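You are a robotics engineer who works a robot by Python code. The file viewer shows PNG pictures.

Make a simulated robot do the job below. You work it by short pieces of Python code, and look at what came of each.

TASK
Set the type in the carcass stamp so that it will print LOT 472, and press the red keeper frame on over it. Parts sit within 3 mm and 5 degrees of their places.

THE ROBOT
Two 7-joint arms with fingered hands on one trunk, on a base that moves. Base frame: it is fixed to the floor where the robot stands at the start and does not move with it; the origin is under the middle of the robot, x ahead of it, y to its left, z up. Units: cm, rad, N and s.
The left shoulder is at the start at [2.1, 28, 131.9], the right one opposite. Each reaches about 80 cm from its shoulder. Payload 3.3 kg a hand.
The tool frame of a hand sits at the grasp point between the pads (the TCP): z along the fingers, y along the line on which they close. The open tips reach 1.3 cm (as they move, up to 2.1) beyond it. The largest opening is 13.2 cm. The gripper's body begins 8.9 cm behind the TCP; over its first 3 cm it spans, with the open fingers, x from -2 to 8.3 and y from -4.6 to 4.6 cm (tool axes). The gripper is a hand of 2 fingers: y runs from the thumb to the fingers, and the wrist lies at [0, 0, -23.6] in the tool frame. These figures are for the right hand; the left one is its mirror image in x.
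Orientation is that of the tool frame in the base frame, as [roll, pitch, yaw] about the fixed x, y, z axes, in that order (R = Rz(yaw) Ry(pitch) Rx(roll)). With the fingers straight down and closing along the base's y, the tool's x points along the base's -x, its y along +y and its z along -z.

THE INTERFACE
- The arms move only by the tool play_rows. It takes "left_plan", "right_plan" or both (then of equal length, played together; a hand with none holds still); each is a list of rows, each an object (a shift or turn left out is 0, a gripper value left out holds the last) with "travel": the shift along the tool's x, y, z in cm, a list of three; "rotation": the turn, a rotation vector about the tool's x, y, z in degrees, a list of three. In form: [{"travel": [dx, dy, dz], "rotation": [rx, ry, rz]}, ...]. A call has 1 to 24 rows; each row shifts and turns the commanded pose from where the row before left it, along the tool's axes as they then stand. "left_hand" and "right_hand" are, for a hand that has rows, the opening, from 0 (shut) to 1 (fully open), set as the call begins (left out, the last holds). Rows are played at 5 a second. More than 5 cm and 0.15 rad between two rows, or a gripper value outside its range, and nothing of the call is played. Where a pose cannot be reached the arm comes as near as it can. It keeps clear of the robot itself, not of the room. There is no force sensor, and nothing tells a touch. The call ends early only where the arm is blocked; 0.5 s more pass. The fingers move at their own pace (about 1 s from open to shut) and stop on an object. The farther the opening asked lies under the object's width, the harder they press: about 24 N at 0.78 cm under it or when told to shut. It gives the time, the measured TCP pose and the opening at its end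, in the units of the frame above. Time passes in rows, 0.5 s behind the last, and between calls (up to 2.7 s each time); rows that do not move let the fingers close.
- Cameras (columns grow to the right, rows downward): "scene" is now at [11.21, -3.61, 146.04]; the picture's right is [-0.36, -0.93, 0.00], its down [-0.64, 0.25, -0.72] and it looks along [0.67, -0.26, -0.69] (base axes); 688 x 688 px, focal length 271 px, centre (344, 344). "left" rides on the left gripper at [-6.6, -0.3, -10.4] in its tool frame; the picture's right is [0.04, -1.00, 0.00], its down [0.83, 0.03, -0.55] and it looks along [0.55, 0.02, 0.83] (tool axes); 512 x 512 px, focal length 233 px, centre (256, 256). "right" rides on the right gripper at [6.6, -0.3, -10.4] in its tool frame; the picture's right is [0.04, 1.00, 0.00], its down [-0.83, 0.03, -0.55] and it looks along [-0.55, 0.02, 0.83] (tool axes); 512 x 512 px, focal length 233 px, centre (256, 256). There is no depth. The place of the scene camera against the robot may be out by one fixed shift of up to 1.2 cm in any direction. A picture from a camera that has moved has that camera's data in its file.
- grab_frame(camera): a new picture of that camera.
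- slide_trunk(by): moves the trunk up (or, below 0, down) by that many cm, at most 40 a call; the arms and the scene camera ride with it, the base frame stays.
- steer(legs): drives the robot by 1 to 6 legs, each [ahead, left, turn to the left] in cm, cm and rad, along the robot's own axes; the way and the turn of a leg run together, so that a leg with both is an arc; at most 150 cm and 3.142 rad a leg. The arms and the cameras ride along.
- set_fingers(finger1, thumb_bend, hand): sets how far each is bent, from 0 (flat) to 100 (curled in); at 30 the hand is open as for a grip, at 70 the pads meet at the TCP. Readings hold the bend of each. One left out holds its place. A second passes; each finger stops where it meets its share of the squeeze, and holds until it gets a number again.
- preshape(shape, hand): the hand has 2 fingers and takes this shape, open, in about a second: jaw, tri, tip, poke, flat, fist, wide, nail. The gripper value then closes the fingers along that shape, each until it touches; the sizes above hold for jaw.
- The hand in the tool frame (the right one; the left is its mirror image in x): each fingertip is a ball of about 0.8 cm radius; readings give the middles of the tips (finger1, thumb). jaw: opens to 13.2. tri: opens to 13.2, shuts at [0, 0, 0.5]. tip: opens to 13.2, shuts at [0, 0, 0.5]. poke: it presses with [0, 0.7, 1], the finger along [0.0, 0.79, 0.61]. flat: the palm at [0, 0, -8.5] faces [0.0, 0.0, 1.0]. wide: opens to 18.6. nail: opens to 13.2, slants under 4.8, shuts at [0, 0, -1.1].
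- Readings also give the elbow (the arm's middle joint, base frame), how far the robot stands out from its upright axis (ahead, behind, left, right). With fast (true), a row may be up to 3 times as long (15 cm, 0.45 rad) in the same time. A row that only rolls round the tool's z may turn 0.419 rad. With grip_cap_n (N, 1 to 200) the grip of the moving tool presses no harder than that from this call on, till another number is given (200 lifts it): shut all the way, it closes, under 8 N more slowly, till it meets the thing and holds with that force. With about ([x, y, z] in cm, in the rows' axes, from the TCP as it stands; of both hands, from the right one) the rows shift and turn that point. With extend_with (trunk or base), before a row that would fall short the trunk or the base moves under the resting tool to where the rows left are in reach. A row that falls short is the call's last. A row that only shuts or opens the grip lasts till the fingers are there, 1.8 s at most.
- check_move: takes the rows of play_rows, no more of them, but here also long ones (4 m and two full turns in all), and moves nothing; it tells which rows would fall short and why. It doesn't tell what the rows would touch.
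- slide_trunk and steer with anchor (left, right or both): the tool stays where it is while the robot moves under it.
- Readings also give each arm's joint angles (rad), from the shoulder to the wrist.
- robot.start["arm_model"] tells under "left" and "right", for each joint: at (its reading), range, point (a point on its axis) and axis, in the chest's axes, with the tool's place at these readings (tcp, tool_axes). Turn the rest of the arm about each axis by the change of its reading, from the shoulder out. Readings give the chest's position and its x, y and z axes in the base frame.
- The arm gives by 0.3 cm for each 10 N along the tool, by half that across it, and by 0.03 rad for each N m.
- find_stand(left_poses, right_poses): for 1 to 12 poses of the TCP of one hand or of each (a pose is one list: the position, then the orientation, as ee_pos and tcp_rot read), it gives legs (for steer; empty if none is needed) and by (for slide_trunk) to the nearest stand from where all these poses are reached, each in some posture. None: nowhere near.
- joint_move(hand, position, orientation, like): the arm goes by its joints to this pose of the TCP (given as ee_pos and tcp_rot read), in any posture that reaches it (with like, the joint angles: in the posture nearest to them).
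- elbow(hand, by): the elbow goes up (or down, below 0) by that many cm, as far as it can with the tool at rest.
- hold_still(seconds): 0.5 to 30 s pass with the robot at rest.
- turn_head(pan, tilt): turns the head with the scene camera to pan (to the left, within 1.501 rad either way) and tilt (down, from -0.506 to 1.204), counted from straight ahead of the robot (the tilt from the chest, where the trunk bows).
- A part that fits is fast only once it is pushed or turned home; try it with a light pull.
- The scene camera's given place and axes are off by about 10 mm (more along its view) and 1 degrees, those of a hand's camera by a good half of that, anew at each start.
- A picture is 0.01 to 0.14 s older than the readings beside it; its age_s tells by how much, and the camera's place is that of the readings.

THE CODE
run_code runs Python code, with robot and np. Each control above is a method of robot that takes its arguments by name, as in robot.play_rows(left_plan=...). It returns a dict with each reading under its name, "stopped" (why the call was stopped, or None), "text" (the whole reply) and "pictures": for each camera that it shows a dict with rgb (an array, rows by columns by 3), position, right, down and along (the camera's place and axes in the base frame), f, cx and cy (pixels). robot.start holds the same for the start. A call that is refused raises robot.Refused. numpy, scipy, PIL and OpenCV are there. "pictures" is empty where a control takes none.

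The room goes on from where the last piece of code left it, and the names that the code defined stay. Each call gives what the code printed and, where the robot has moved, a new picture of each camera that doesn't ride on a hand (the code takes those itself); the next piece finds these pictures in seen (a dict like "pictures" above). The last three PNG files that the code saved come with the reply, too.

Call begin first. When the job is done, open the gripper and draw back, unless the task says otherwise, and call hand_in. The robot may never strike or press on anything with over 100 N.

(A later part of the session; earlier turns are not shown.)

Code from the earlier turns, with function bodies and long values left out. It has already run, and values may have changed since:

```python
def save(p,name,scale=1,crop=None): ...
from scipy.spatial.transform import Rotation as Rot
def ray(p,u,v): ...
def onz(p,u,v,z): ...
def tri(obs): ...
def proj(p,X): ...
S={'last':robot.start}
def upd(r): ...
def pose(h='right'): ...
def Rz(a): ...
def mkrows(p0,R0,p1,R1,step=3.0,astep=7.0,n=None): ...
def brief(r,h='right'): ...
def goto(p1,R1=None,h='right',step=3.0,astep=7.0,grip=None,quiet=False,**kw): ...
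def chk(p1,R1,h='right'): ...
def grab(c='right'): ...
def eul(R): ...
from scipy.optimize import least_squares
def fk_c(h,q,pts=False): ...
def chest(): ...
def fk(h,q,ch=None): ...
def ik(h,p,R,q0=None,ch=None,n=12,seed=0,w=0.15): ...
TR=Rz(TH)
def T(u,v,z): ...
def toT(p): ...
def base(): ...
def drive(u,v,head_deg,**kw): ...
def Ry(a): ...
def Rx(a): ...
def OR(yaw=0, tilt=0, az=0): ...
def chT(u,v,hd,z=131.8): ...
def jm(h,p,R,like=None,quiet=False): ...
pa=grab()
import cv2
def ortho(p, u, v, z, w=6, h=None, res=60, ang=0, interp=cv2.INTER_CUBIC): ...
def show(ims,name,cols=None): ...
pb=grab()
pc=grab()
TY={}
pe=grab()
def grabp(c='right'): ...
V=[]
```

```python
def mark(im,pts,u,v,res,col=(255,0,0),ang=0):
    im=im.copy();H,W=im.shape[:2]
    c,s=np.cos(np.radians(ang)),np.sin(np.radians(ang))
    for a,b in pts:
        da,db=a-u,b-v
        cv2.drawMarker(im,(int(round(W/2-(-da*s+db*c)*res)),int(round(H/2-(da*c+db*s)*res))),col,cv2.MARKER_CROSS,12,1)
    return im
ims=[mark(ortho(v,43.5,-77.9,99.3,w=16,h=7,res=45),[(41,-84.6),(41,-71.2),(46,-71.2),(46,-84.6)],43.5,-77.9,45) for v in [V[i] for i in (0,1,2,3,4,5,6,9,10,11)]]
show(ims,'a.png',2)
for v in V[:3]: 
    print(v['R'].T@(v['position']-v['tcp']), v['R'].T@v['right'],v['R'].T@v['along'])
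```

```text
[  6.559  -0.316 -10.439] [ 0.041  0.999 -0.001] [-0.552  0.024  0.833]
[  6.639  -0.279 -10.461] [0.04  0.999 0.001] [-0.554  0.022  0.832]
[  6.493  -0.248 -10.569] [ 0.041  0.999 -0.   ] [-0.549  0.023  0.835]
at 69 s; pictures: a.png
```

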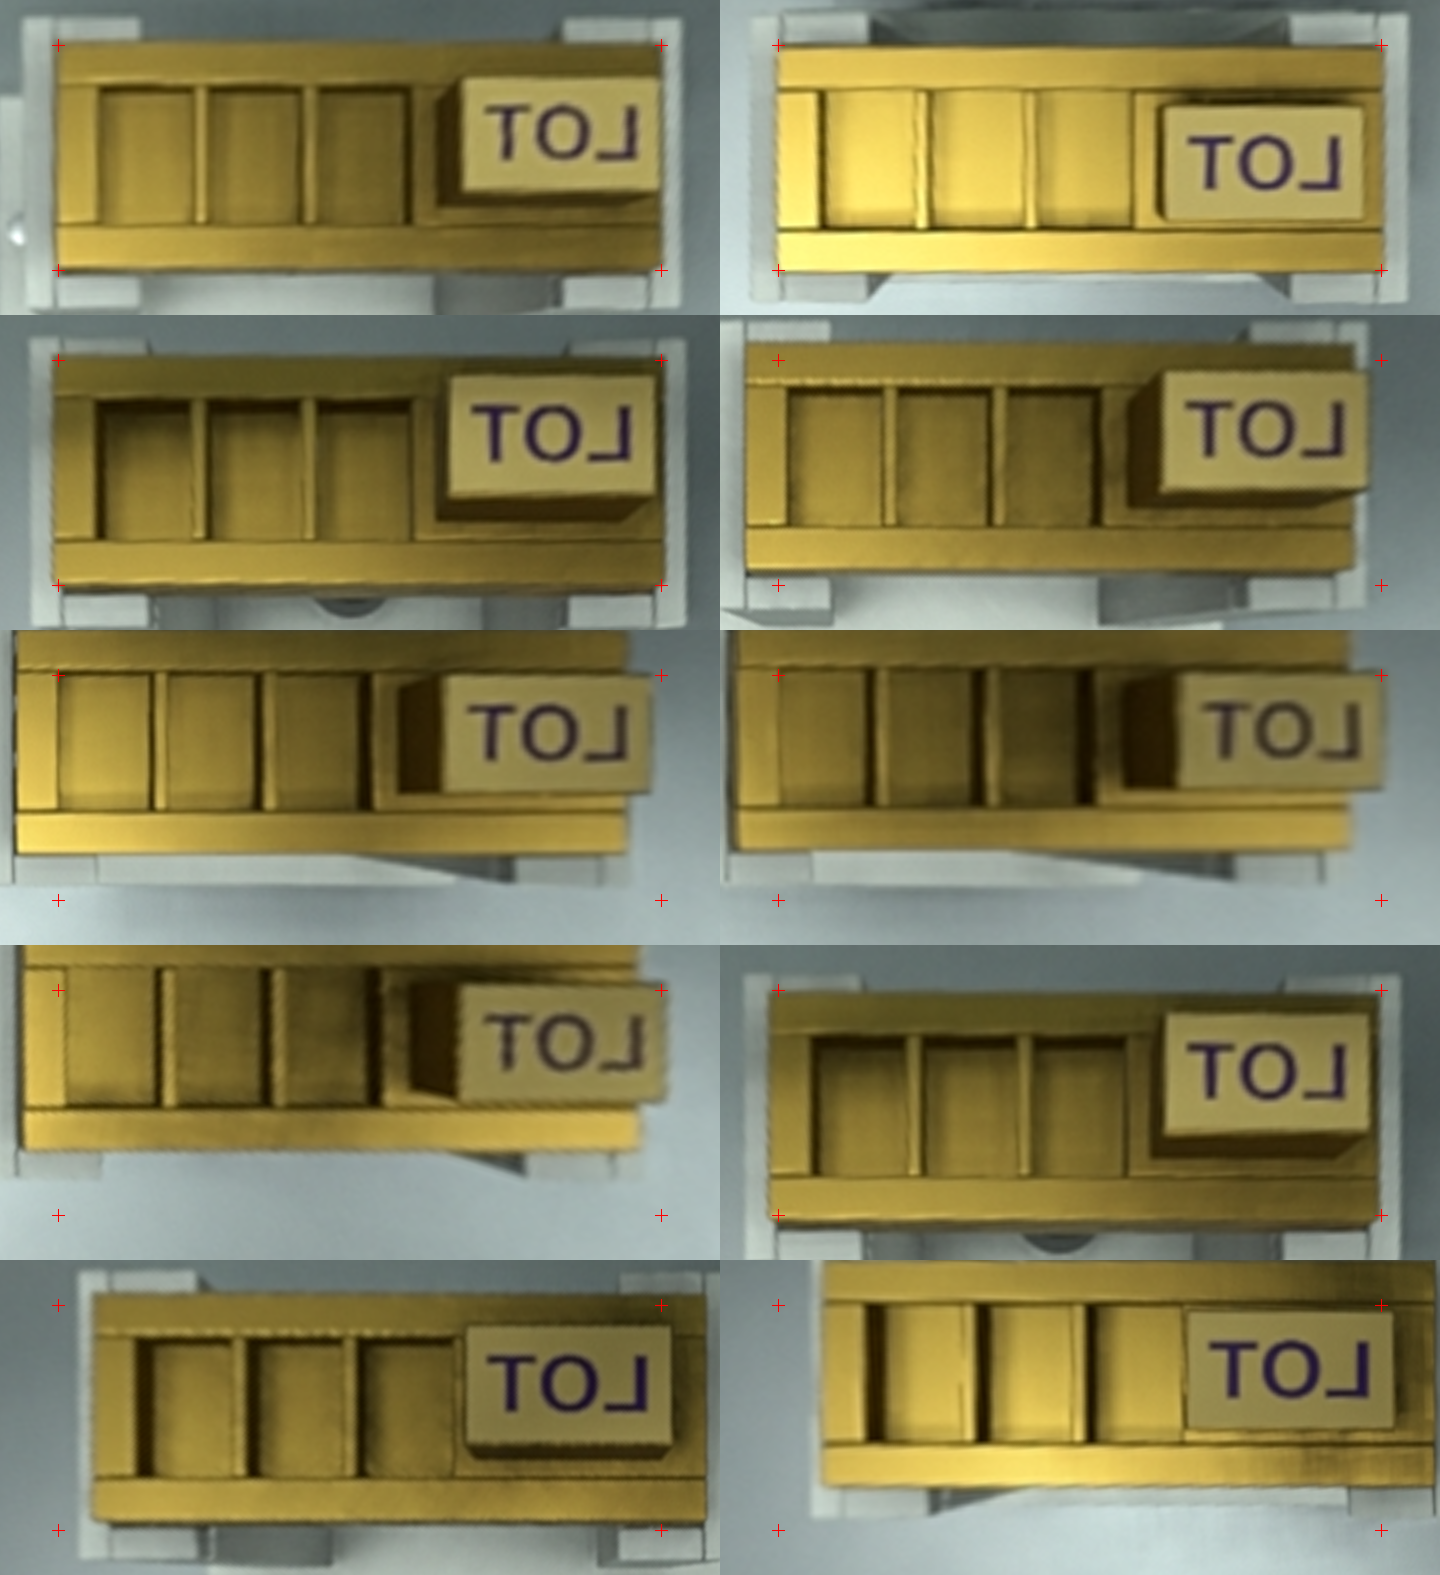

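```python
picks={0:((0,0),dict(TL=(55,41),TR=(662,42),BL=(55,270),BR=(661,271),a=(461,78),b=(660,78),c=(461,191),d=(659,191))),
1:((720,0),dict(TL=(779,46),TR=(1383,45),BL=(778,272),BR=(1383,272),a=(1164,105),b=(1363,107),c=(1166,220),d=(1364,219))),
2:((0,315),dict(TL=(54,355),TR=(663,356),BL=(54,585),BR=(664,586),a=(448,376),b=(655,376),c=(448,495),d=(654,494))),
3:((720,315),dict(TL=(746,343),TR=(1354,344),BL=(746,571),BR=(1354,569),a=(1163,372),b=(1368,372),c=(1162,491),d=(1368,489))),
4:((0,630),dict(BL=(17,853),BR=(628,853),a=(443,674),b=(651,675),c=(443,793),d=(650,793))),
5:((720,630),dict(BL=(737,850),BR=(1350,849),a=(1179,673),b=(1386,674),c=(1178,789),d=(1384,790))),
6:((0,945),dict(BL=(24,1150),BR=(640,1150),a=(460,983),b=(666,985),c=(459,1101),d=(665,1102))),
9:((720,945),dict(TL=(769,992),TR=(1379,994),BL=(769,1220),BR=(1379,1221),a=(1165,1013),b=(1369,1014),c=(1165,1132),d=(1369,1132))),
10:((0,1260),dict(TL=(93,1294),TR=(705,1295),BL=(93,1521),BR=(706,1522),a=(466,1326),b=(671,1327),c=(466,1444),d=(671,1444))),
11:((720,1260),dict(BL=(824,1486),BR=(1436,1486),a=(1187,1311),b=(1394,1311),c=(1187,1430),d=(1394,1430)))}
OBS=[]
for i,(o,d) in picks.items():
    for k,(x,y) in d.items():
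        OBS.append((i,k,proj(V[i],T(43.5+(157.5-(y-o[1]))/45,-77.9+(360-(x-o[0]))/45,99.3))))
def camR(p): 
    M=np.array([p['right'],p['down'],p['along']],float).T
    U,_,Vt=np.linalg.svd(M);return U@Vt
def corr(p,c,extra=None):
    M=camR(p);pos=np.array(p['position'])+M@c[:3];M2=M@Rot.from_rotvec(c[3:6]).as_matrix()
    if extra is not None: pos=pos+extra[:3];M2=Rot.from_rotvec(extra[3:6]).as_matrix()@M2
    q=dict(p);q.update(position=pos,right=M2[:,0],down=M2[:,1],along=M2[:,2]);return q
def glyph(p,X,rad):
    # centroid of the purple ink near the projection of X
    c=proj(p,X);im=np.asarray(p['rgb']).astype(float)
    x0,y0=int(c[0]-rad),int(c[1]-rad)
    if x0<0 or y0<0 or x0+2*rad>511 or y0+2*rad>511: return None
    w=im[y0:y0+2*rad+1,x0:x0+2*rad+1]
    m=((w[...,0]-w[...,2])>35)&(w[...,0]>130)&(w[...,2]>55)
    n,lab,st,ce=cv2.connectedComponentsWithStats(cv2.morphologyEx(m.astype(np.uint8),cv2.MORPH_CLOSE,np.ones((3,3))))
    if n<2: return None
    k=1+np.argmax(st[1:,4]);pts=np.argwhere(lab==k)[:,::-1].astype(np.int32)
    hull=cv2.convexHull(pts);Mo=cv2.moments(hull)
    if Mo['m00']<20: return None
    return np.array([Mo['m10']/Mo['m00']+x0+.5,Mo['m01']/Mo['m00']+y0+.5]),Mo['m00']
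names=sorted({k for _,k,_ in OBS})
def bundle(OBS,X0,c0=np.zeros(6),sp=0.06,sr=0.002):
    names=list(X0);ids=sorted({i for i,_,_ in OBS})
    def un(x): return x[:6],{k:x[6+3*j:9+3*j] for j,k in enumerate(names)},{i:x[6+3*len(names)+6*j:12+3*len(names)+6*j] for j,i in enumerate(ids)}
    def f(x):
        c,X,E=un(x);cams={i:corr(V[i],c,E[i]) for i in ids}
        res=[(proj(cams[i],X[k])-uv)/0.4 for i,k,uv in OBS]
        return np.r_[np.concatenate(res),c[:3]/0.6,c[3:]/0.012,np.concatenate([np.r_[E[i][:3]/sp,E[i][3:]/sr] for i in ids])]
    x0=np.r_[c0,np.concatenate([X0[k] for k in names]),np.zeros(6*len(ids))]
    o=least_squares(f,x0,loss='soft_l1');c,X,E=un(o.x)
    cov=np.linalg.inv(o.jac.T@o.jac)
    print('rms px',np.sqrt(np.mean((o.fun[:2*len(OBS)]*.4)**2)),'c',c[:3],np.degrees(c[3:]),'sd',np.sqrt(np.diag(cov))[:3],np.degrees(np.sqrt(np.diag(cov))[3:6]))
    return c,X,E
X0={k:T(43.5,-78,100) for k in names}
CAL,X,E=bundle(OBS,X0)
for k in X: print(k,toT(X[k]))
for i in E: print(i,E[i][:3],np.degrees(E[i][3:]))
```

```text
rms px 0.1675362135760458 c [0.053 1.053 0.498] [ 0.371 -0.612 -0.037] sd [0.092 0.56  0.833] [0.202 0.331 0.378]
BL [ 42.002 -71.287  99.55 ]
BR [ 41.936 -84.755  99.571]
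TL [ 46.999 -71.333  99.605]
TR [ 46.964 -84.762  99.553]
a [ 45.628 -79.679 101.657]
b [ 45.59  -83.701 101.695]
c [ 43.308 -79.67  101.658]
d [ 43.295 -83.689 101.692]
0 [-0.005 -0.006 -0.024] [ 0.001  0.013 -0.006]
1 [0.002 0.015 0.038] [ 0.036 -0.002  0.025]
2 [-0.033 -0.035 -0.023] [-0.026  0.035 -0.045]
3 [-0.002  0.003  0.03 ] [-0.017 -0.014 -0.031]
4 [0.025 0.021 0.097] [ 0.012 -0.024  0.027]
5 [ 0.012 -0.005 -0.003] [ 0.    -0.002  0.022]
6 [-0.022  0.027 -0.014] [ 0.05   0.027 -0.016]
9 [ 0.092 -0.077 -0.017] [-0.07  -0.068 -0.013]
10 [ 0.014  0.087 -0.015] [ 0.011 -0.035  0.015]
11 [-0.063 -0.025 -0.02 ] [-0.025  0.091  0.014]
at 69 s; pictures: none, as the robot has not moved
```

```python
for P,R in [((44,-77,108),OR(0,0)),((42,-77,108),OR(0,-25)),((45,-77,108),OR(0,30)),((44,-77,108),OR(-80,0)),((43.5,-78,108),OR(-80,30,-80)),((43.5,-76,108),OR(-80,-25,-80))]:
    r=goto(T(*P),R,grip=0.45)
    upd(robot.hold_still(seconds=0.5))
    V.append(grabp())
print(len(V),r['right_fingertips'])
ims=[]
for v in V[12:]:
    q=corr(v,CAL);im=np.asarray(v['rgb']).copy()
    for k in X: cv2.circle(im,tuple(int(round(a-.5)) for a in proj(q,X[k])),2,(255,0,0),1)
    ims.append(im)
show(ims,'a.png',3)
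```

```text
t 72.3 stop None right [61.93, -63.52, 107.98] [-3.141, 0.005, -2.888] gap 5.92 q [2.105, 0.738, -2.096, 1.866, -1.309, 0.316, 1.063]
t 74.8 stop None right [59.65, -64.16, 107.97] [3.141, -0.437, -2.895] gap 5.93 q [2.053, 0.354, -2.447, 1.333, -1.386, 0.911, 0.675]
t 78.0 stop None right [62.87, -63.2, 108.04] [3.14, 0.525, -2.891] gap 5.93 q [2.178, 0.949, -2.183, 2.402, -1.143, -0.365, 1.356]
t 81.6 stop None right [61.72, -63.59, 108.09] [-3.137, -0.001, 1.994] gap 5.93 q [2.115, 0.733, -2.108, 1.864, -1.306, 0.332, 2.461]
t 84.0 stop None right [61.41, -64.89, 107.94] [3.136, 0.525, 1.997] gap 5.93 q [2.185, 0.243, -2.346, 1.991, -1.333, 0.211, 2.89]
t 87.3 stop None right [61.04, -62.71, 107.9] [-3.138, -0.438, 1.992] gap 5.93 q [2.07, 0.949, -2.157, 1.702, -1.101, 0.623, 2.203]
18 [[-0.01, 3.78, 0.54], [-0.09, -3.75, 0.54]]
at 88 s; pictures: scene, a.png
```

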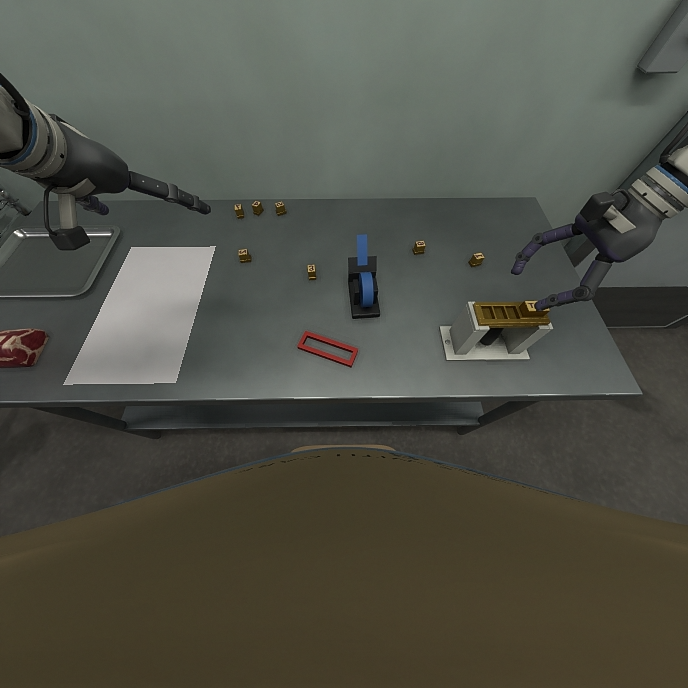

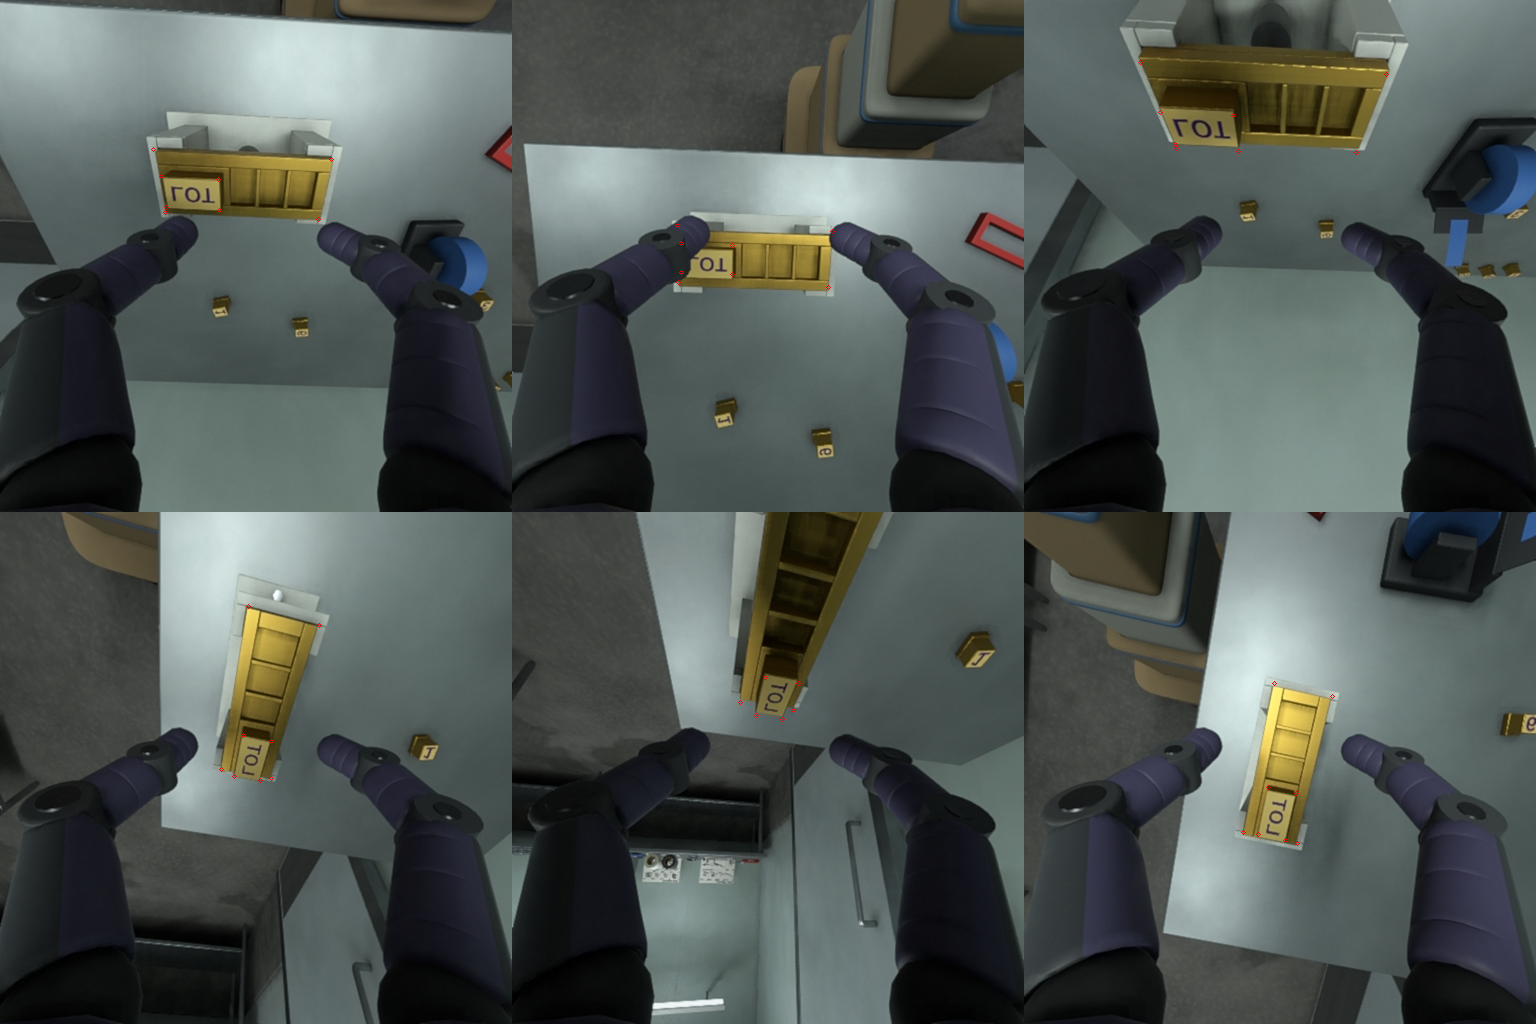

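```python
def gray(im): return cv2.cvtColor(im,cv2.COLOR_RGB2GRAY).astype(np.float32)
def match(q,tm,P,res=40,search=1.2):
    h,w=tm.shape
    im=gray(ortho(q,*P,w=w/res+2*search,h=h/res+2*search,res=res))
    s=cv2.matchTemplate(im,tm,cv2.TM_CCOEFF_NORMED);_,mx,_,(x,y)=cv2.minMaxLoc(s)
    if x in(0,s.shape[1]-1) or y in (0,s.shape[0]-1): return None,0
    dx=.5*(s[y,x-1]-s[y,x+1])/(s[y,x-1]-2*s[y,x]+s[y,x+1]);dy=.5*(s[y-1,x]-s[y+1,x])/(s[y-1,x]-2*s[y,x]+s[y+1,x])
    du=-((y+dy)+h/2-im.shape[0]/2)/res;dv=-((x+dx)+w/2-im.shape[1]/2)/res
    return proj(q,T(P[0]+du,P[1]+dv,P[2])),mx
C=[corr(v,CAL) for v in V]
t1,_=tri([(C[0],205,285),(C[1],224,261),(C[4],466,214)]);t9,_=tri([(C[0],279.5,305),(C[1],302.5,284),(C[13],313,451)])
print(toT(t1),toT(t9))
feat={'O':((44.46,-81.68,101.68),(3.6,2.0),1),'t1':(tuple(toT(t1)),(1.9,1.7),4),'t9':(tuple(toT(t9)),(1.9,1.6),1),
      'p1':((44.48,-73.9,99.57),(3.0,4.2),9)}
OBS2=list(OBS);X0=dict(X)
for k,(P,(w,h),ref) in feat.items():
    if k=='p1': continue
    tm=gray(ortho(C[ref],*P,w=w,h=h,res=40));X0[k]=T(*P);sc=[]
    for i,q in enumerate(C):
        uv,mx=match(q,tm,P)
        sc.append(round(mx,2))
        if uv is not None and mx>0.7 and 5<uv[0]<507 and 5<uv[1]<507: OBS2.append((i,k,uv))
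    print(k,sc)
CAL,X,E=bundle(OBS2,X0,CAL)
for k in X: print(k,toT(X[k]))
C=[corr(v,CAL) for v in V]
ims=[mark(ortho(C[i],44.5,-78,X['BL'][2],w=16,h=7,res=45),[toT(X[k])[:2] for k in('BL','BR','TL','TR')],44.5,-78,45) for i in (1,4,11,12,13,14,15,17)]
show(ims,'a.png',2)
```

```text
[ 70.18  -82.497  88.996] [ 74.087 -67.475  90.249]
O [0.98, 1.0, 0.94, 0.97, 0.97, 0.96, 0.96, 0.96, 0.98, 0.95, 0.97, 0.98, 0.94, 0.64, 0.94, 0.97, 0.97, 0.98]
t1 [0.9, 0.93, 0.92, 0.95, 1.0, 0.95, 0.99, 0.99, 0.99, 0.91, 0, 0.43, 0.91, 0.98, 0.89, 0.99, 0.99, 0]
t9 [0.91, 1.0, 0.92, 0.19, 0, 0.42, 0, 0, 0, 0.93, 0.95, 0.92, 0.93, 0.94, 0.83, 0, 0, 0.58]
rms px 0.1487121565546755 c [0.002 0.686 0.986] [ 0.337 -0.47   0.06 ] sd [0.038 0.076 0.112] [0.111 0.146 0.186]
BL [ 41.987 -71.274  98.959]
BR [ 41.917 -84.733  98.976]
TL [ 46.984 -71.319  99.017]
TR [ 46.941 -84.74   98.953]
a [ 45.607 -79.67  101.062]
b [ 45.566 -83.685 101.107]
c [ 43.289 -79.66  101.059]
d [ 43.274 -83.673 101.099]
O [ 44.466 -81.638 101.141]
t1 [ 69.903 -82.322  88.988]
t9 [ 74.636 -67.211  89.068]
at 88 s; pictures: a.png
```

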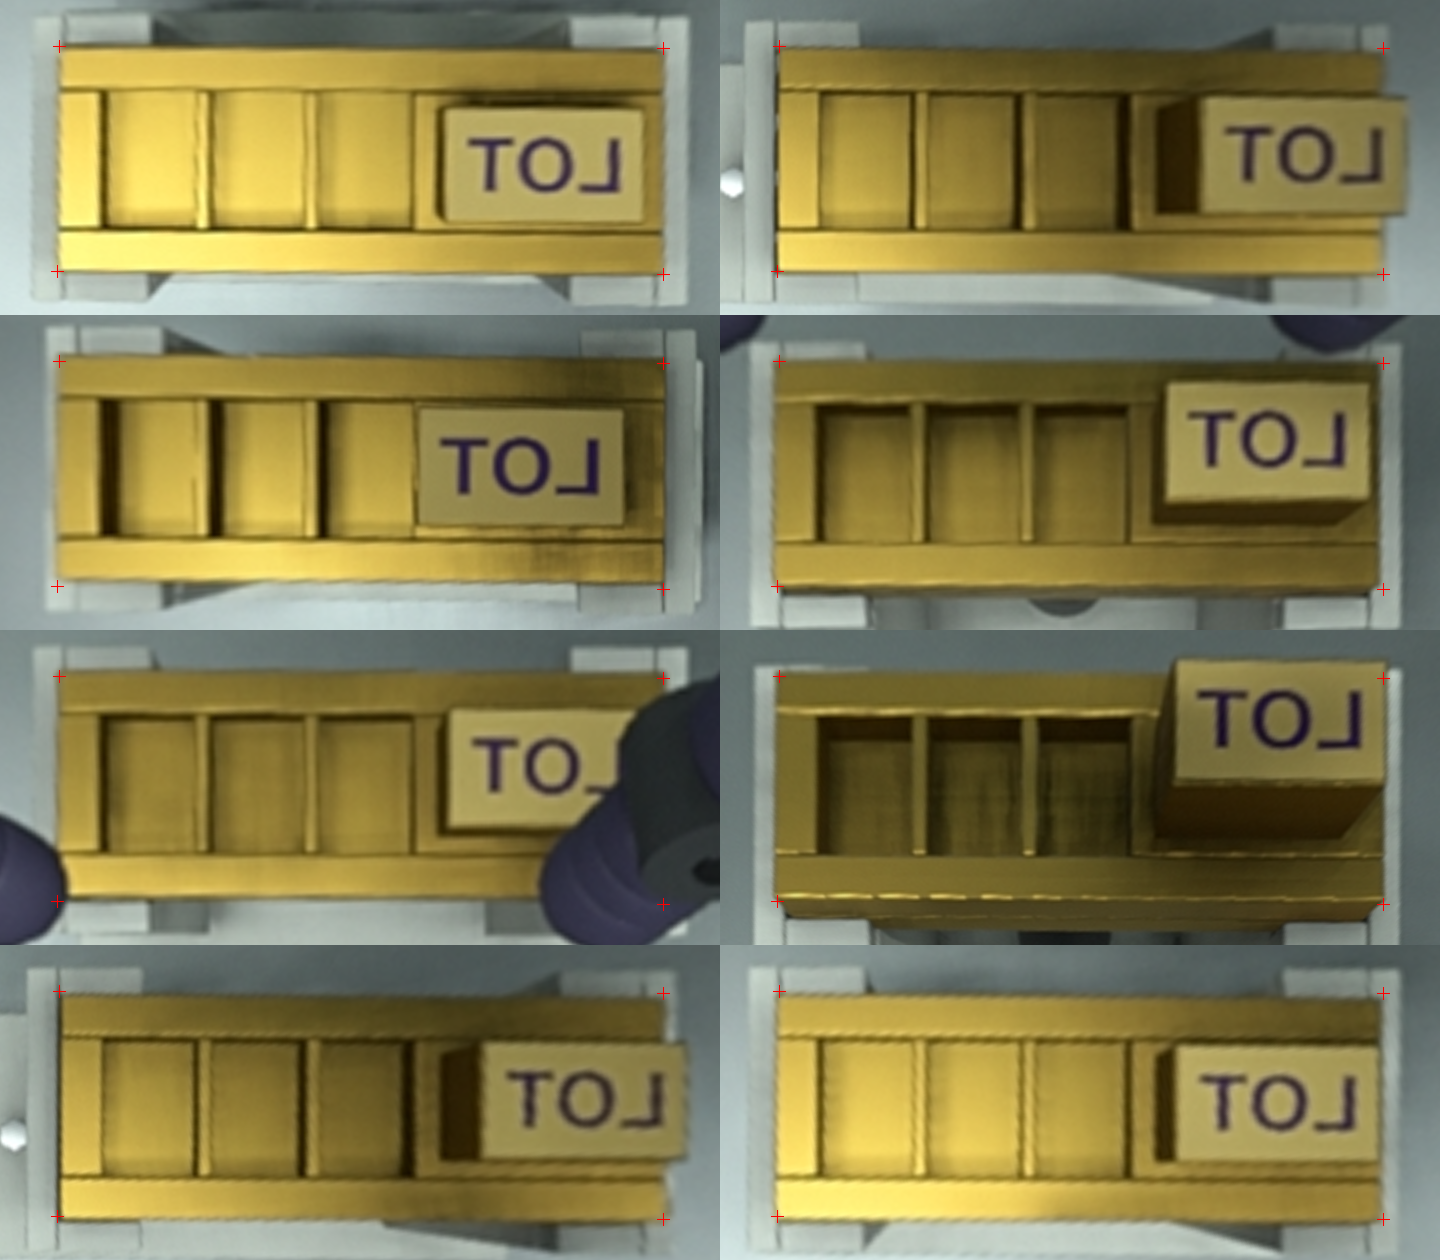

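```python
HEAD={k:toT(X[k]) for k in X}
cc=lambda p:corr(p,CAL)
for n,obs in dict(t7=[(pa,328,316.5),(pb,297.5,227),(pc,323,51)],t4=[(pa,294,321),(pb,259.5,232),(pc,271.5,61.5)],t5=[(pa,250,318),(pb,211.5,228),(pc,208,55.5)],t2=[(pa,330,215),(pb,283.5,65)]).items():
    Xx,e=tri([(cc(p),a,b) for p,a,b in obs]);TY[n]=toT(Xx);print(n,toT(Xx),e,[toT(onz(cc(p),a,b,89.03))[:2] for p,a,b in obs])
r=goto(T(44,-74,113),OR(0,0),grip=1)
r=goto(T(46,-52,113),OR(0,0))
r=goto(T(44,-42,100),OR(0,0))
upd(robot.hold_still(seconds=0.5));F1=cc(grabp());save(F1,'a.png',2)
r=goto(T(48,-42,96),OR(0,0))
upd(robot.hold_still(seconds=0.5));F2=cc(grabp());save(F2,'b.png',2)
```

```text
t7 [ 90.837 -13.8    89.409] [0.12, 0.09, 0.13] [array([ 91.416, -13.704]), array([ 91.442, -13.65 ]), array([ 91.052, -13.612])]
t4 [ 91.897 -19.166  89.738] [0.07, 0.08, 0.1] [array([ 93.023, -18.995]), array([ 92.957, -19.141]), array([ 92.468, -19.062])]
t5 [ 91.869 -26.218  89.362] [0.1, 0.06, 0.12] [array([ 92.45 , -26.322]), array([ 92.396, -26.314]), array([ 92.056, -26.192])]
t2 [ 72.223 -18.174  89.014] [0.0, 0.0] [array([ 72.209, -18.177]), array([ 72.221, -18.179])]
t 91.3 stop None right [60.93, -60.7, 113.19] [3.14, -0.003, -2.892] gap 13.16 q [2.334, 0.593, -2.246, 1.871, -1.196, 0.52, 1.164]
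t 93.8 stop None right [57.57, -38.94, 112.67] [3.142, -0.003, -2.892] gap 13.16 q [2.159, -0.035, -2.026, 1.447, -1.168, 0.634, 1.475]
t 95.3 stop None right [54.52, -32.21, 103.64] [-3.141, 0.005, -2.89] gap 13.16 q [1.953, -0.274, -2.086, 1.279, -1.066, 0.511, 1.588]
t 97.0 stop None right [54.97, -31.48, 101.87] [-3.141, 0.005, -2.89] gap 13.16 q [1.803, -0.293, -1.967, 1.119, -1.241, 0.389, 1.431]
at 97 s; pictures: scene, a.png, b.png
```

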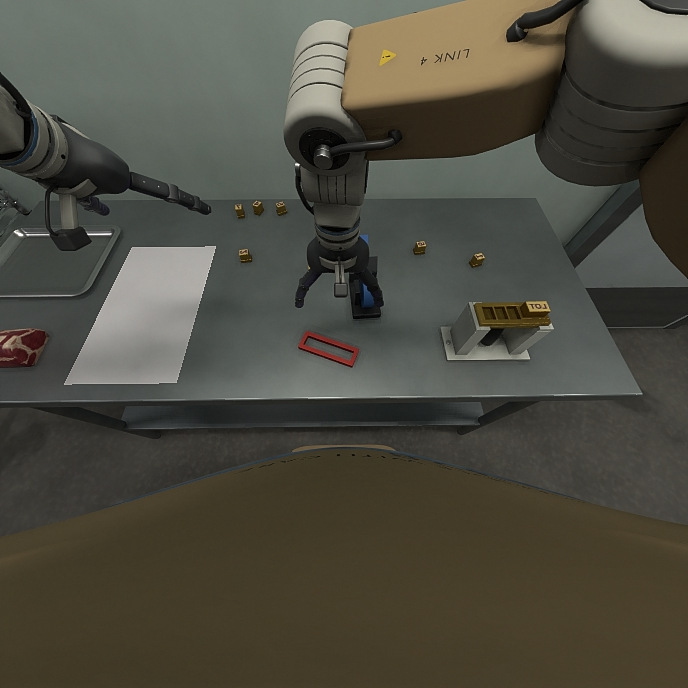

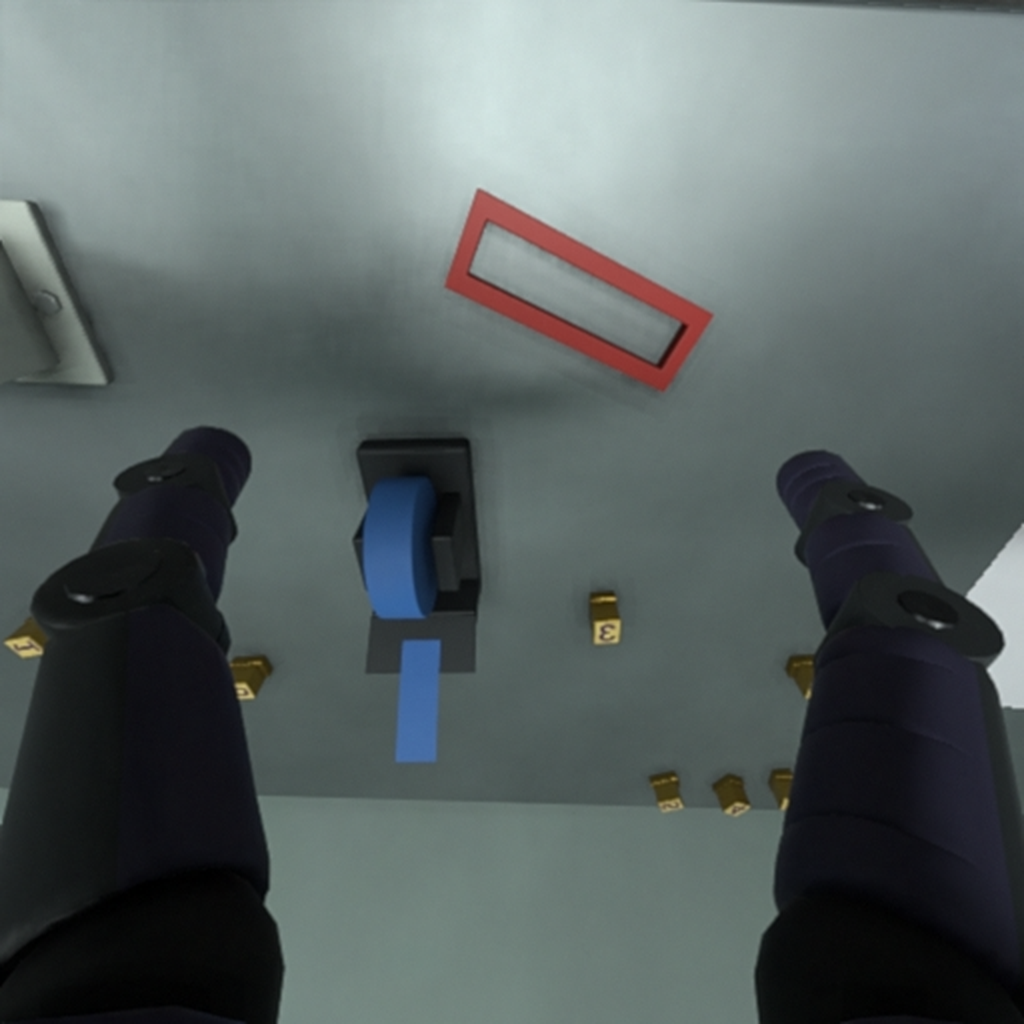

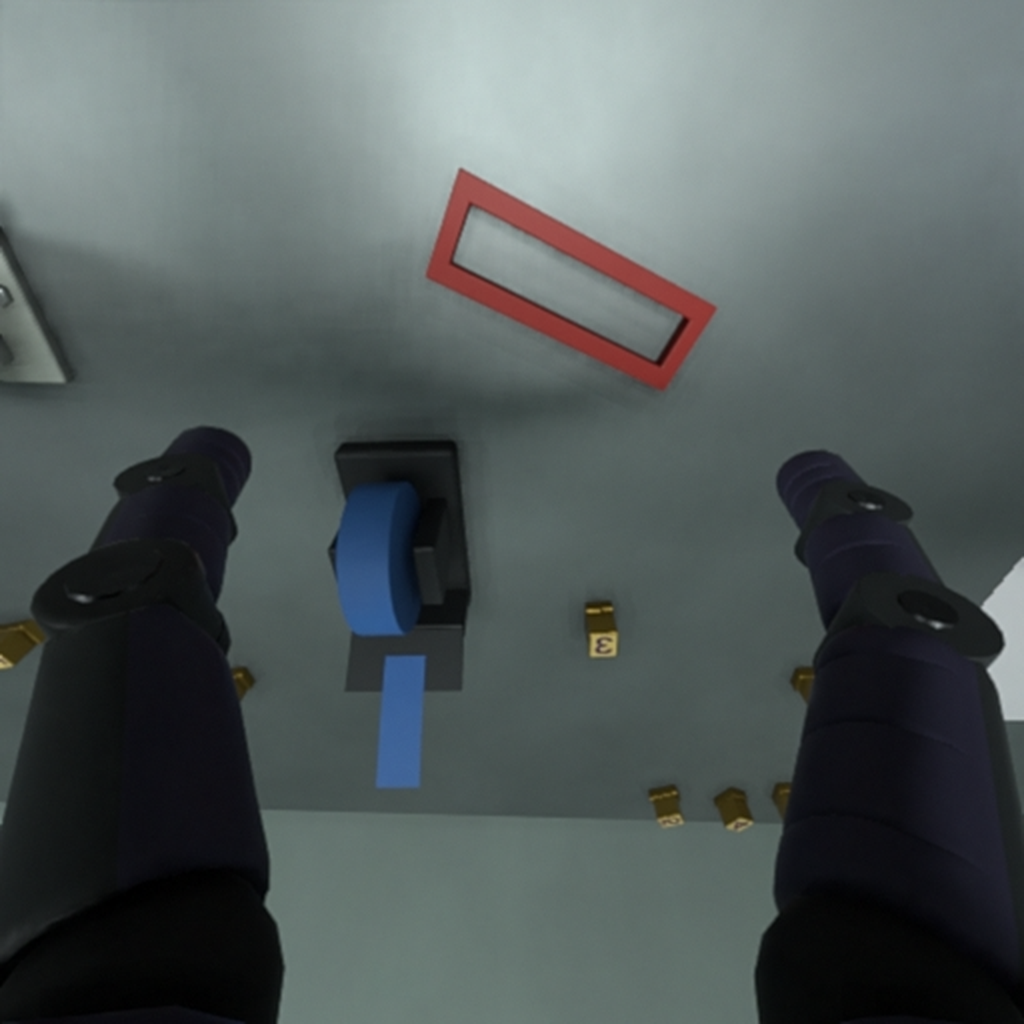

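```python
def goto(p1,R1=None,h='right',step=3.0,astep=7.0,grip=None,quiet=False,**kw):
    p0,R0=pose(h)
    if R1 is None: R1=R0
    rows=mkrows(p0,R0,np.array(p1,float),R1,step,astep)
    for i in range(0,len(rows),24):
        a={h+'_plan':rows[i:i+24]}
        if grip is not None: a[h+'_hand']=grip
        r=upd(robot.play_rows(**a,**kw))
        bad=[l for l in r['text'].split('\n') if 'out of reach' in l or 'blocked' in l or 'short' in l]
        if r['stopped'] or bad:
            print('PROBLEM',r['stopped'],bad);st(h);raise RuntimeError('move fell short')
    if not quiet: st(h)
    return r
def st(h='right'):
    r=S['last'];p,R=pose(h);Rt=TR.T@R
    print('t',r['t'],h,'T',np.round(toT(p),2),'yaw %.1f'%np.degrees(np.arctan2(-Rt[0,1],Rt[1,1])),'z',np.round(Rt[:,2],3),'gap',r[h+'_finger_gap'],'q',np.round(r[h+'_joint angles'],2))
for n,o in dict(o1=[(F1,239.3,94.3),(F2,230.2,84),(cc(pe),458,103)],o4=[(F1,222.5,143),(F2,213,137.8),(cc(pe),431,135)],o3=[(F1,332,195.5),(F2,331.5,195),(cc(pe),497,176)]).items():
    Xx,e=tri(o);print(n,toT(Xx),e)
im=ortho(F2,42.8,-41.3,87.0,w=17,h=11,res=60);show([im],'a.png')
for hd in (45,60,90):
  for tilt in (0,20,35):
    for z in (112,120):
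        s=ik('right',T(92,-19,88),OR(0,tilt),ch=chT(8,-19-(0 if hd==90 else -20 if hd==45 else -14),hd,z),n=3)
        print(hd,tilt,z,s[0])
```

```text
o1 [ 38.779 -46.745  87.1  ] [0.04, 0.05, 0.07]
o4 [ 42.858 -48.514  86.993] [0.12, 0.09, 0.2]
o3 [ 47.973 -36.056  87.124] [0.07, 0.04, 0.11]
45 0 112 (np.float64(5.05), np.float64(0.17), array([ 1.414,  0.804,  0.11 ,  0.202, -0.001, -1.563, -1.595]))
45 0 120 (np.float64(5.53), np.float64(0.17), array([ 1.228,  0.781,  0.243,  0.202, -0.   , -1.422, -1.595]))
45 20 112 (np.float64(0.0), np.float64(0.48), array([ 1.097,  0.721,  0.333,  0.656,  0.251, -1.529, -1.822]))
45 20 120 (np.float64(0.0), np.float64(0.48), array([ 0.97 ,  0.748,  0.401,  0.517, -0.162, -1.309, -1.446]))
45 35 112 (np.float64(0.0), np.float64(0.52), array([ 0.717,  0.596,  0.598,  1.203,  0.015, -1.492, -1.625]))
45 35 120 (np.float64(0.0), np.float64(0.73), array([ 0.63 ,  0.519,  0.666,  1.093,  0.082, -1.276, -1.707]))
60 0 112 (np.float64(1.87), np.float64(0.17), array([ 1.349,  1.066,  0.191,  0.203, -0.001, -1.63 , -1.599]))
60 0 120 (np.float64(2.36), np.float64(0.17), array([ 1.086,  1.024,  0.419,  0.203, -0.001, -1.482, -1.599]))
60 20 112 (np.float64(0.0), np.float64(0.25), array([ 0.643,  0.835,  0.83 ,  1.104, -0.131, -1.762, -1.508]))
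60 20 120 (np.float64(0.0), np.float64(0.47), array([ 0.615,  0.741,  0.766,  0.962,  0.532, -1.534, -2.07 ]))
60 35 112 (np.float64(0.0), np.float64(0.38), array([ 0.454,  0.662,  1.05 ,  1.445, -0.45 , -1.623, -1.28 ]))
60 35 120 (np.float64(0.0), np.float64(0.62), array([ 0.427,  0.521,  0.962,  1.356,  0.381, -1.389, -1.996]))
90 0 112 (np.float64(0.0), np.float64(0.39), array([ 0.138,  1.768, -1.692,  0.421, -0.101,  1.343,  1.449]))
90 0 120 (np.float64(0.22), np.float64(0.18), array([-0.143,  1.317,  1.715,  0.211,  0.   , -1.526, -1.607]))
90 20 112 (np.float64(0.0), np.float64(0.46), array([-0.389,  2.106, -1.771,  1.25 ,  0.618,  0.417,  1.952]))
90 20 120 (np.float64(0.0), np.float64(0.69), array([2.261, 1.217, 1.626, 1.137, 0.773, 0.201, 2.142]))
90 35 112 (np.float64(0.0), np.float64(0.34), array([-0.138,  2.225, -1.666,  1.621,  0.205, -0.011,  1.642]))
90 35 120 (np.float64(0.0), np.float64(0.56), array([-0.113,  2.007, -1.627,  1.533,  0.147, -0.14 ,  1.623]))
at 97 s; pictures: a.png
```

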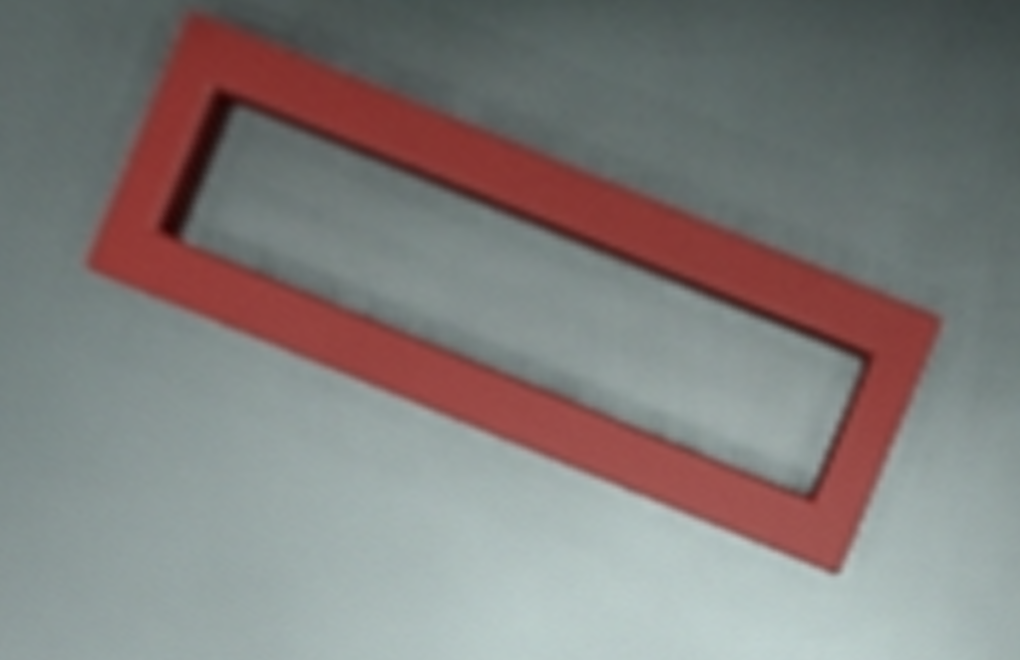

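```python
r=goto(T(48,-62,115),OR(0,10))
r=drive(0,-38,0)
r=upd(robot.turn_head(pan=-1.5,tilt=0.75)); s1=grab('scene');save(s1,'a.png',1.5)
r=upd(robot.turn_head(pan=1.5,tilt=0.75)); s2=grab('scene');save(s2,'b.png',1.5)
print(r['stands out'])
```

```text
t 99.5 right T [ 47.86 -62.04 115.21] yaw 0.4 z [ 0.171  0.005 -0.985] gap 13.16 q [ 2.24  0.32 -2.    1.78 -1.21  0.39  1.43]
stop None base [ -0.465 -38.04    0.   ] -0.13335090124250115
[46.9, 30.1, 53.2, 41.0]
at 106 s; pictures: scene, a.png, b.png
```

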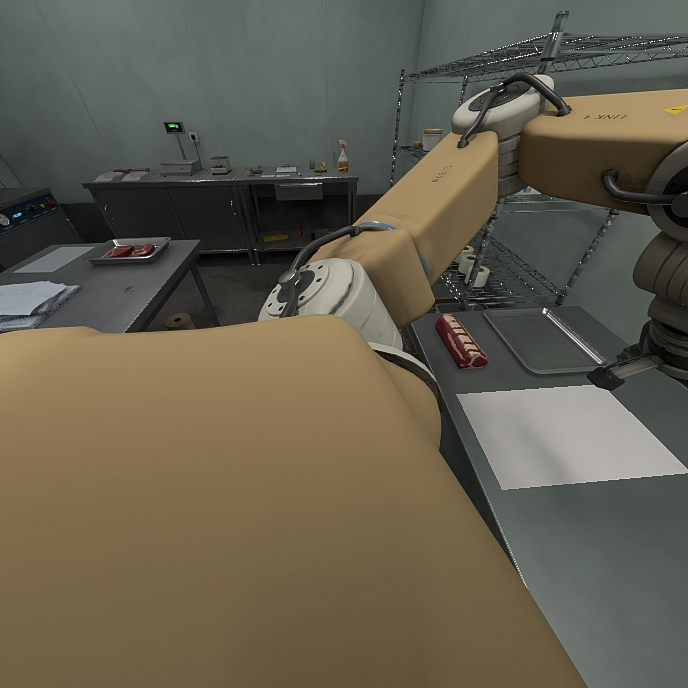

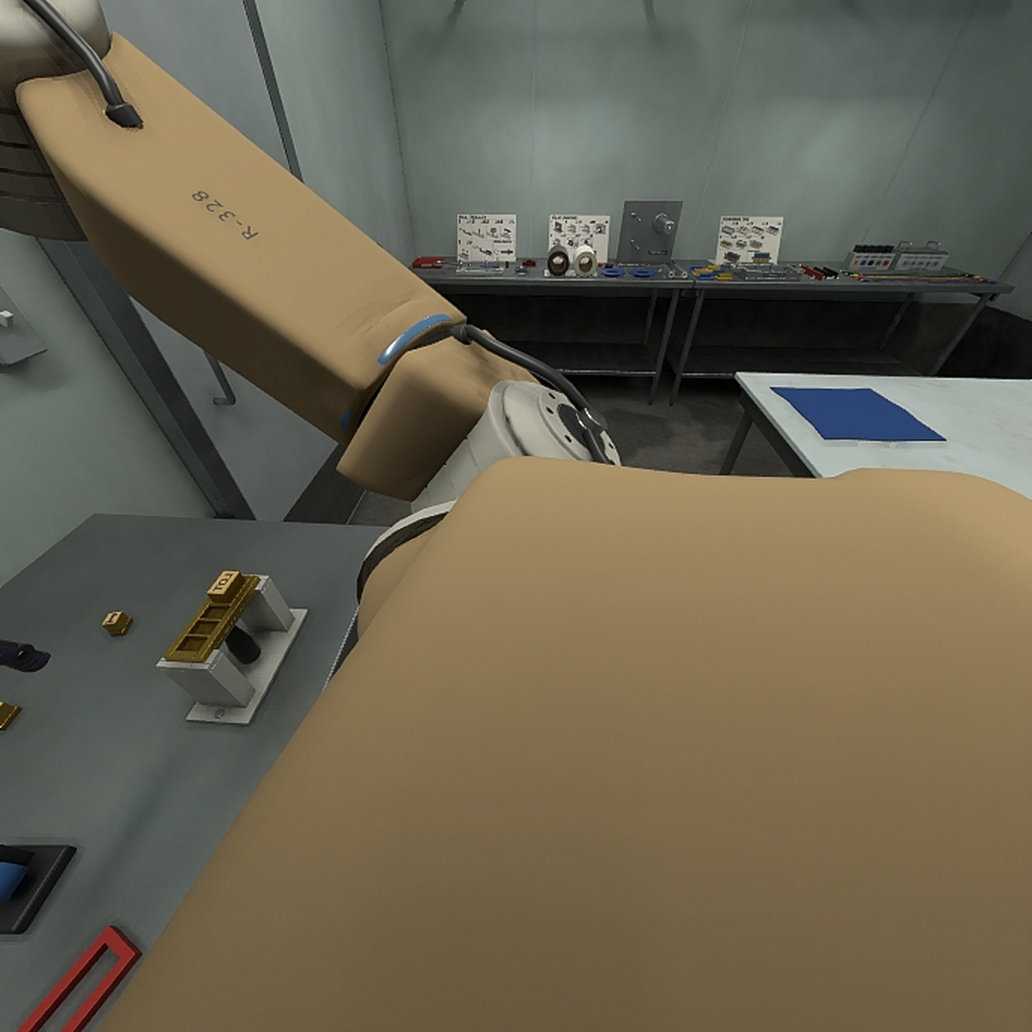

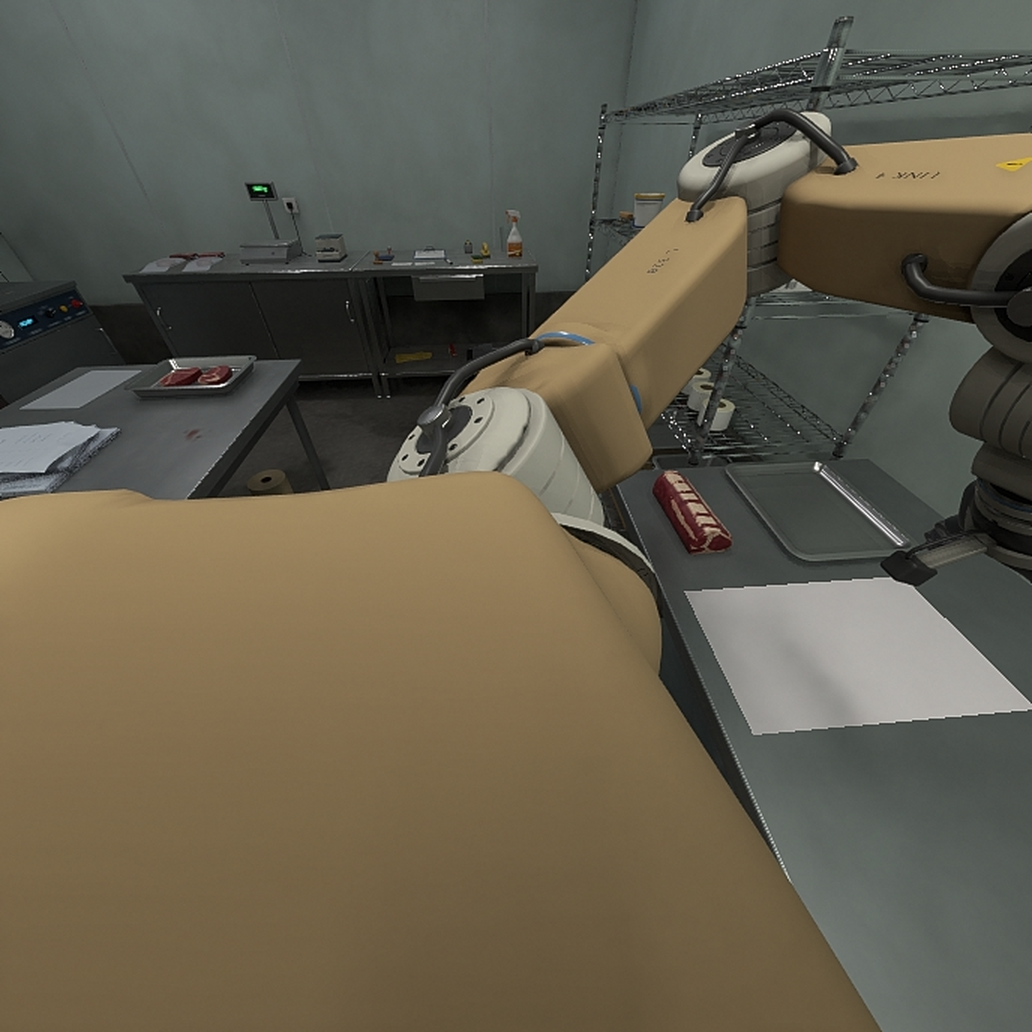

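```python
for p,pts in [(s1,[(735,373),(815,474)]),(s2,[(301,360),(188,497)])]:
    for a,b in pts: print(toT(onz(p,a/1.5,b/1.5,86)))
r=upd(robot.turn_head(pan=-0.3,tilt=0.95))
```

```text
[ -64.365 -190.946   86.   ]
[ -65.224 -132.748   86.   ]
[-66.193 126.52   86.   ]
[-67.65   48.693  86.   ]
at 108 s; pictures: scene
```

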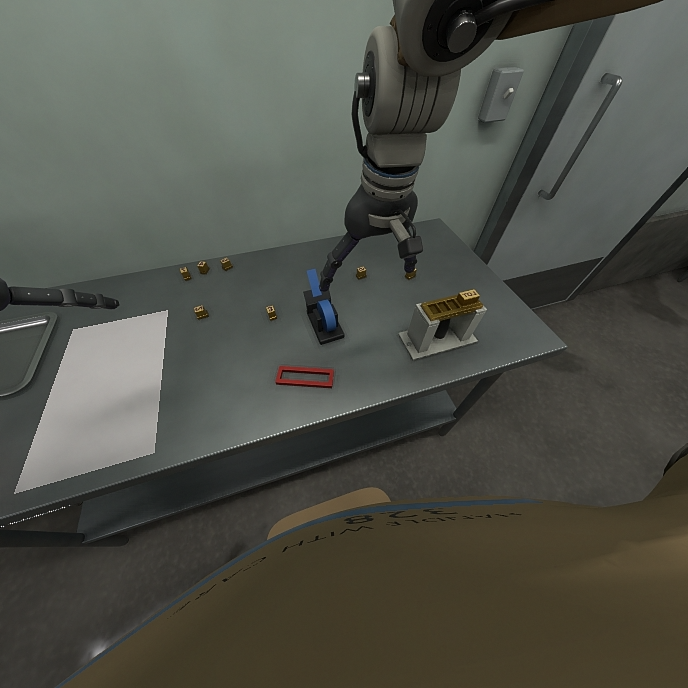

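```python
r=drive(-4,-38,0)
r=drive(-4,-38,90)
st()
r=upd(robot.turn_head(pan=-1.0,tilt=0.95))
print(r['stands out'])
p=cc(grabp());save(p,'a.png',2)
```

```text
stop None base [ -3.879 -37.906   0.   ] -0.07605512172941964
stop None base [ -3.735 -37.788   0.   ] 90.10750183186215
t 113.8 right T [ 13.13   4.35 115.17] yaw 90.5 z [-0.002  0.172 -0.985] gap 13.16 q [ 2.24  0.32 -2.    1.78 -1.22  0.39  1.43]
[46.9, 30.2, 53.1, 41.0]
at 115 s; pictures: scene, a.png
```

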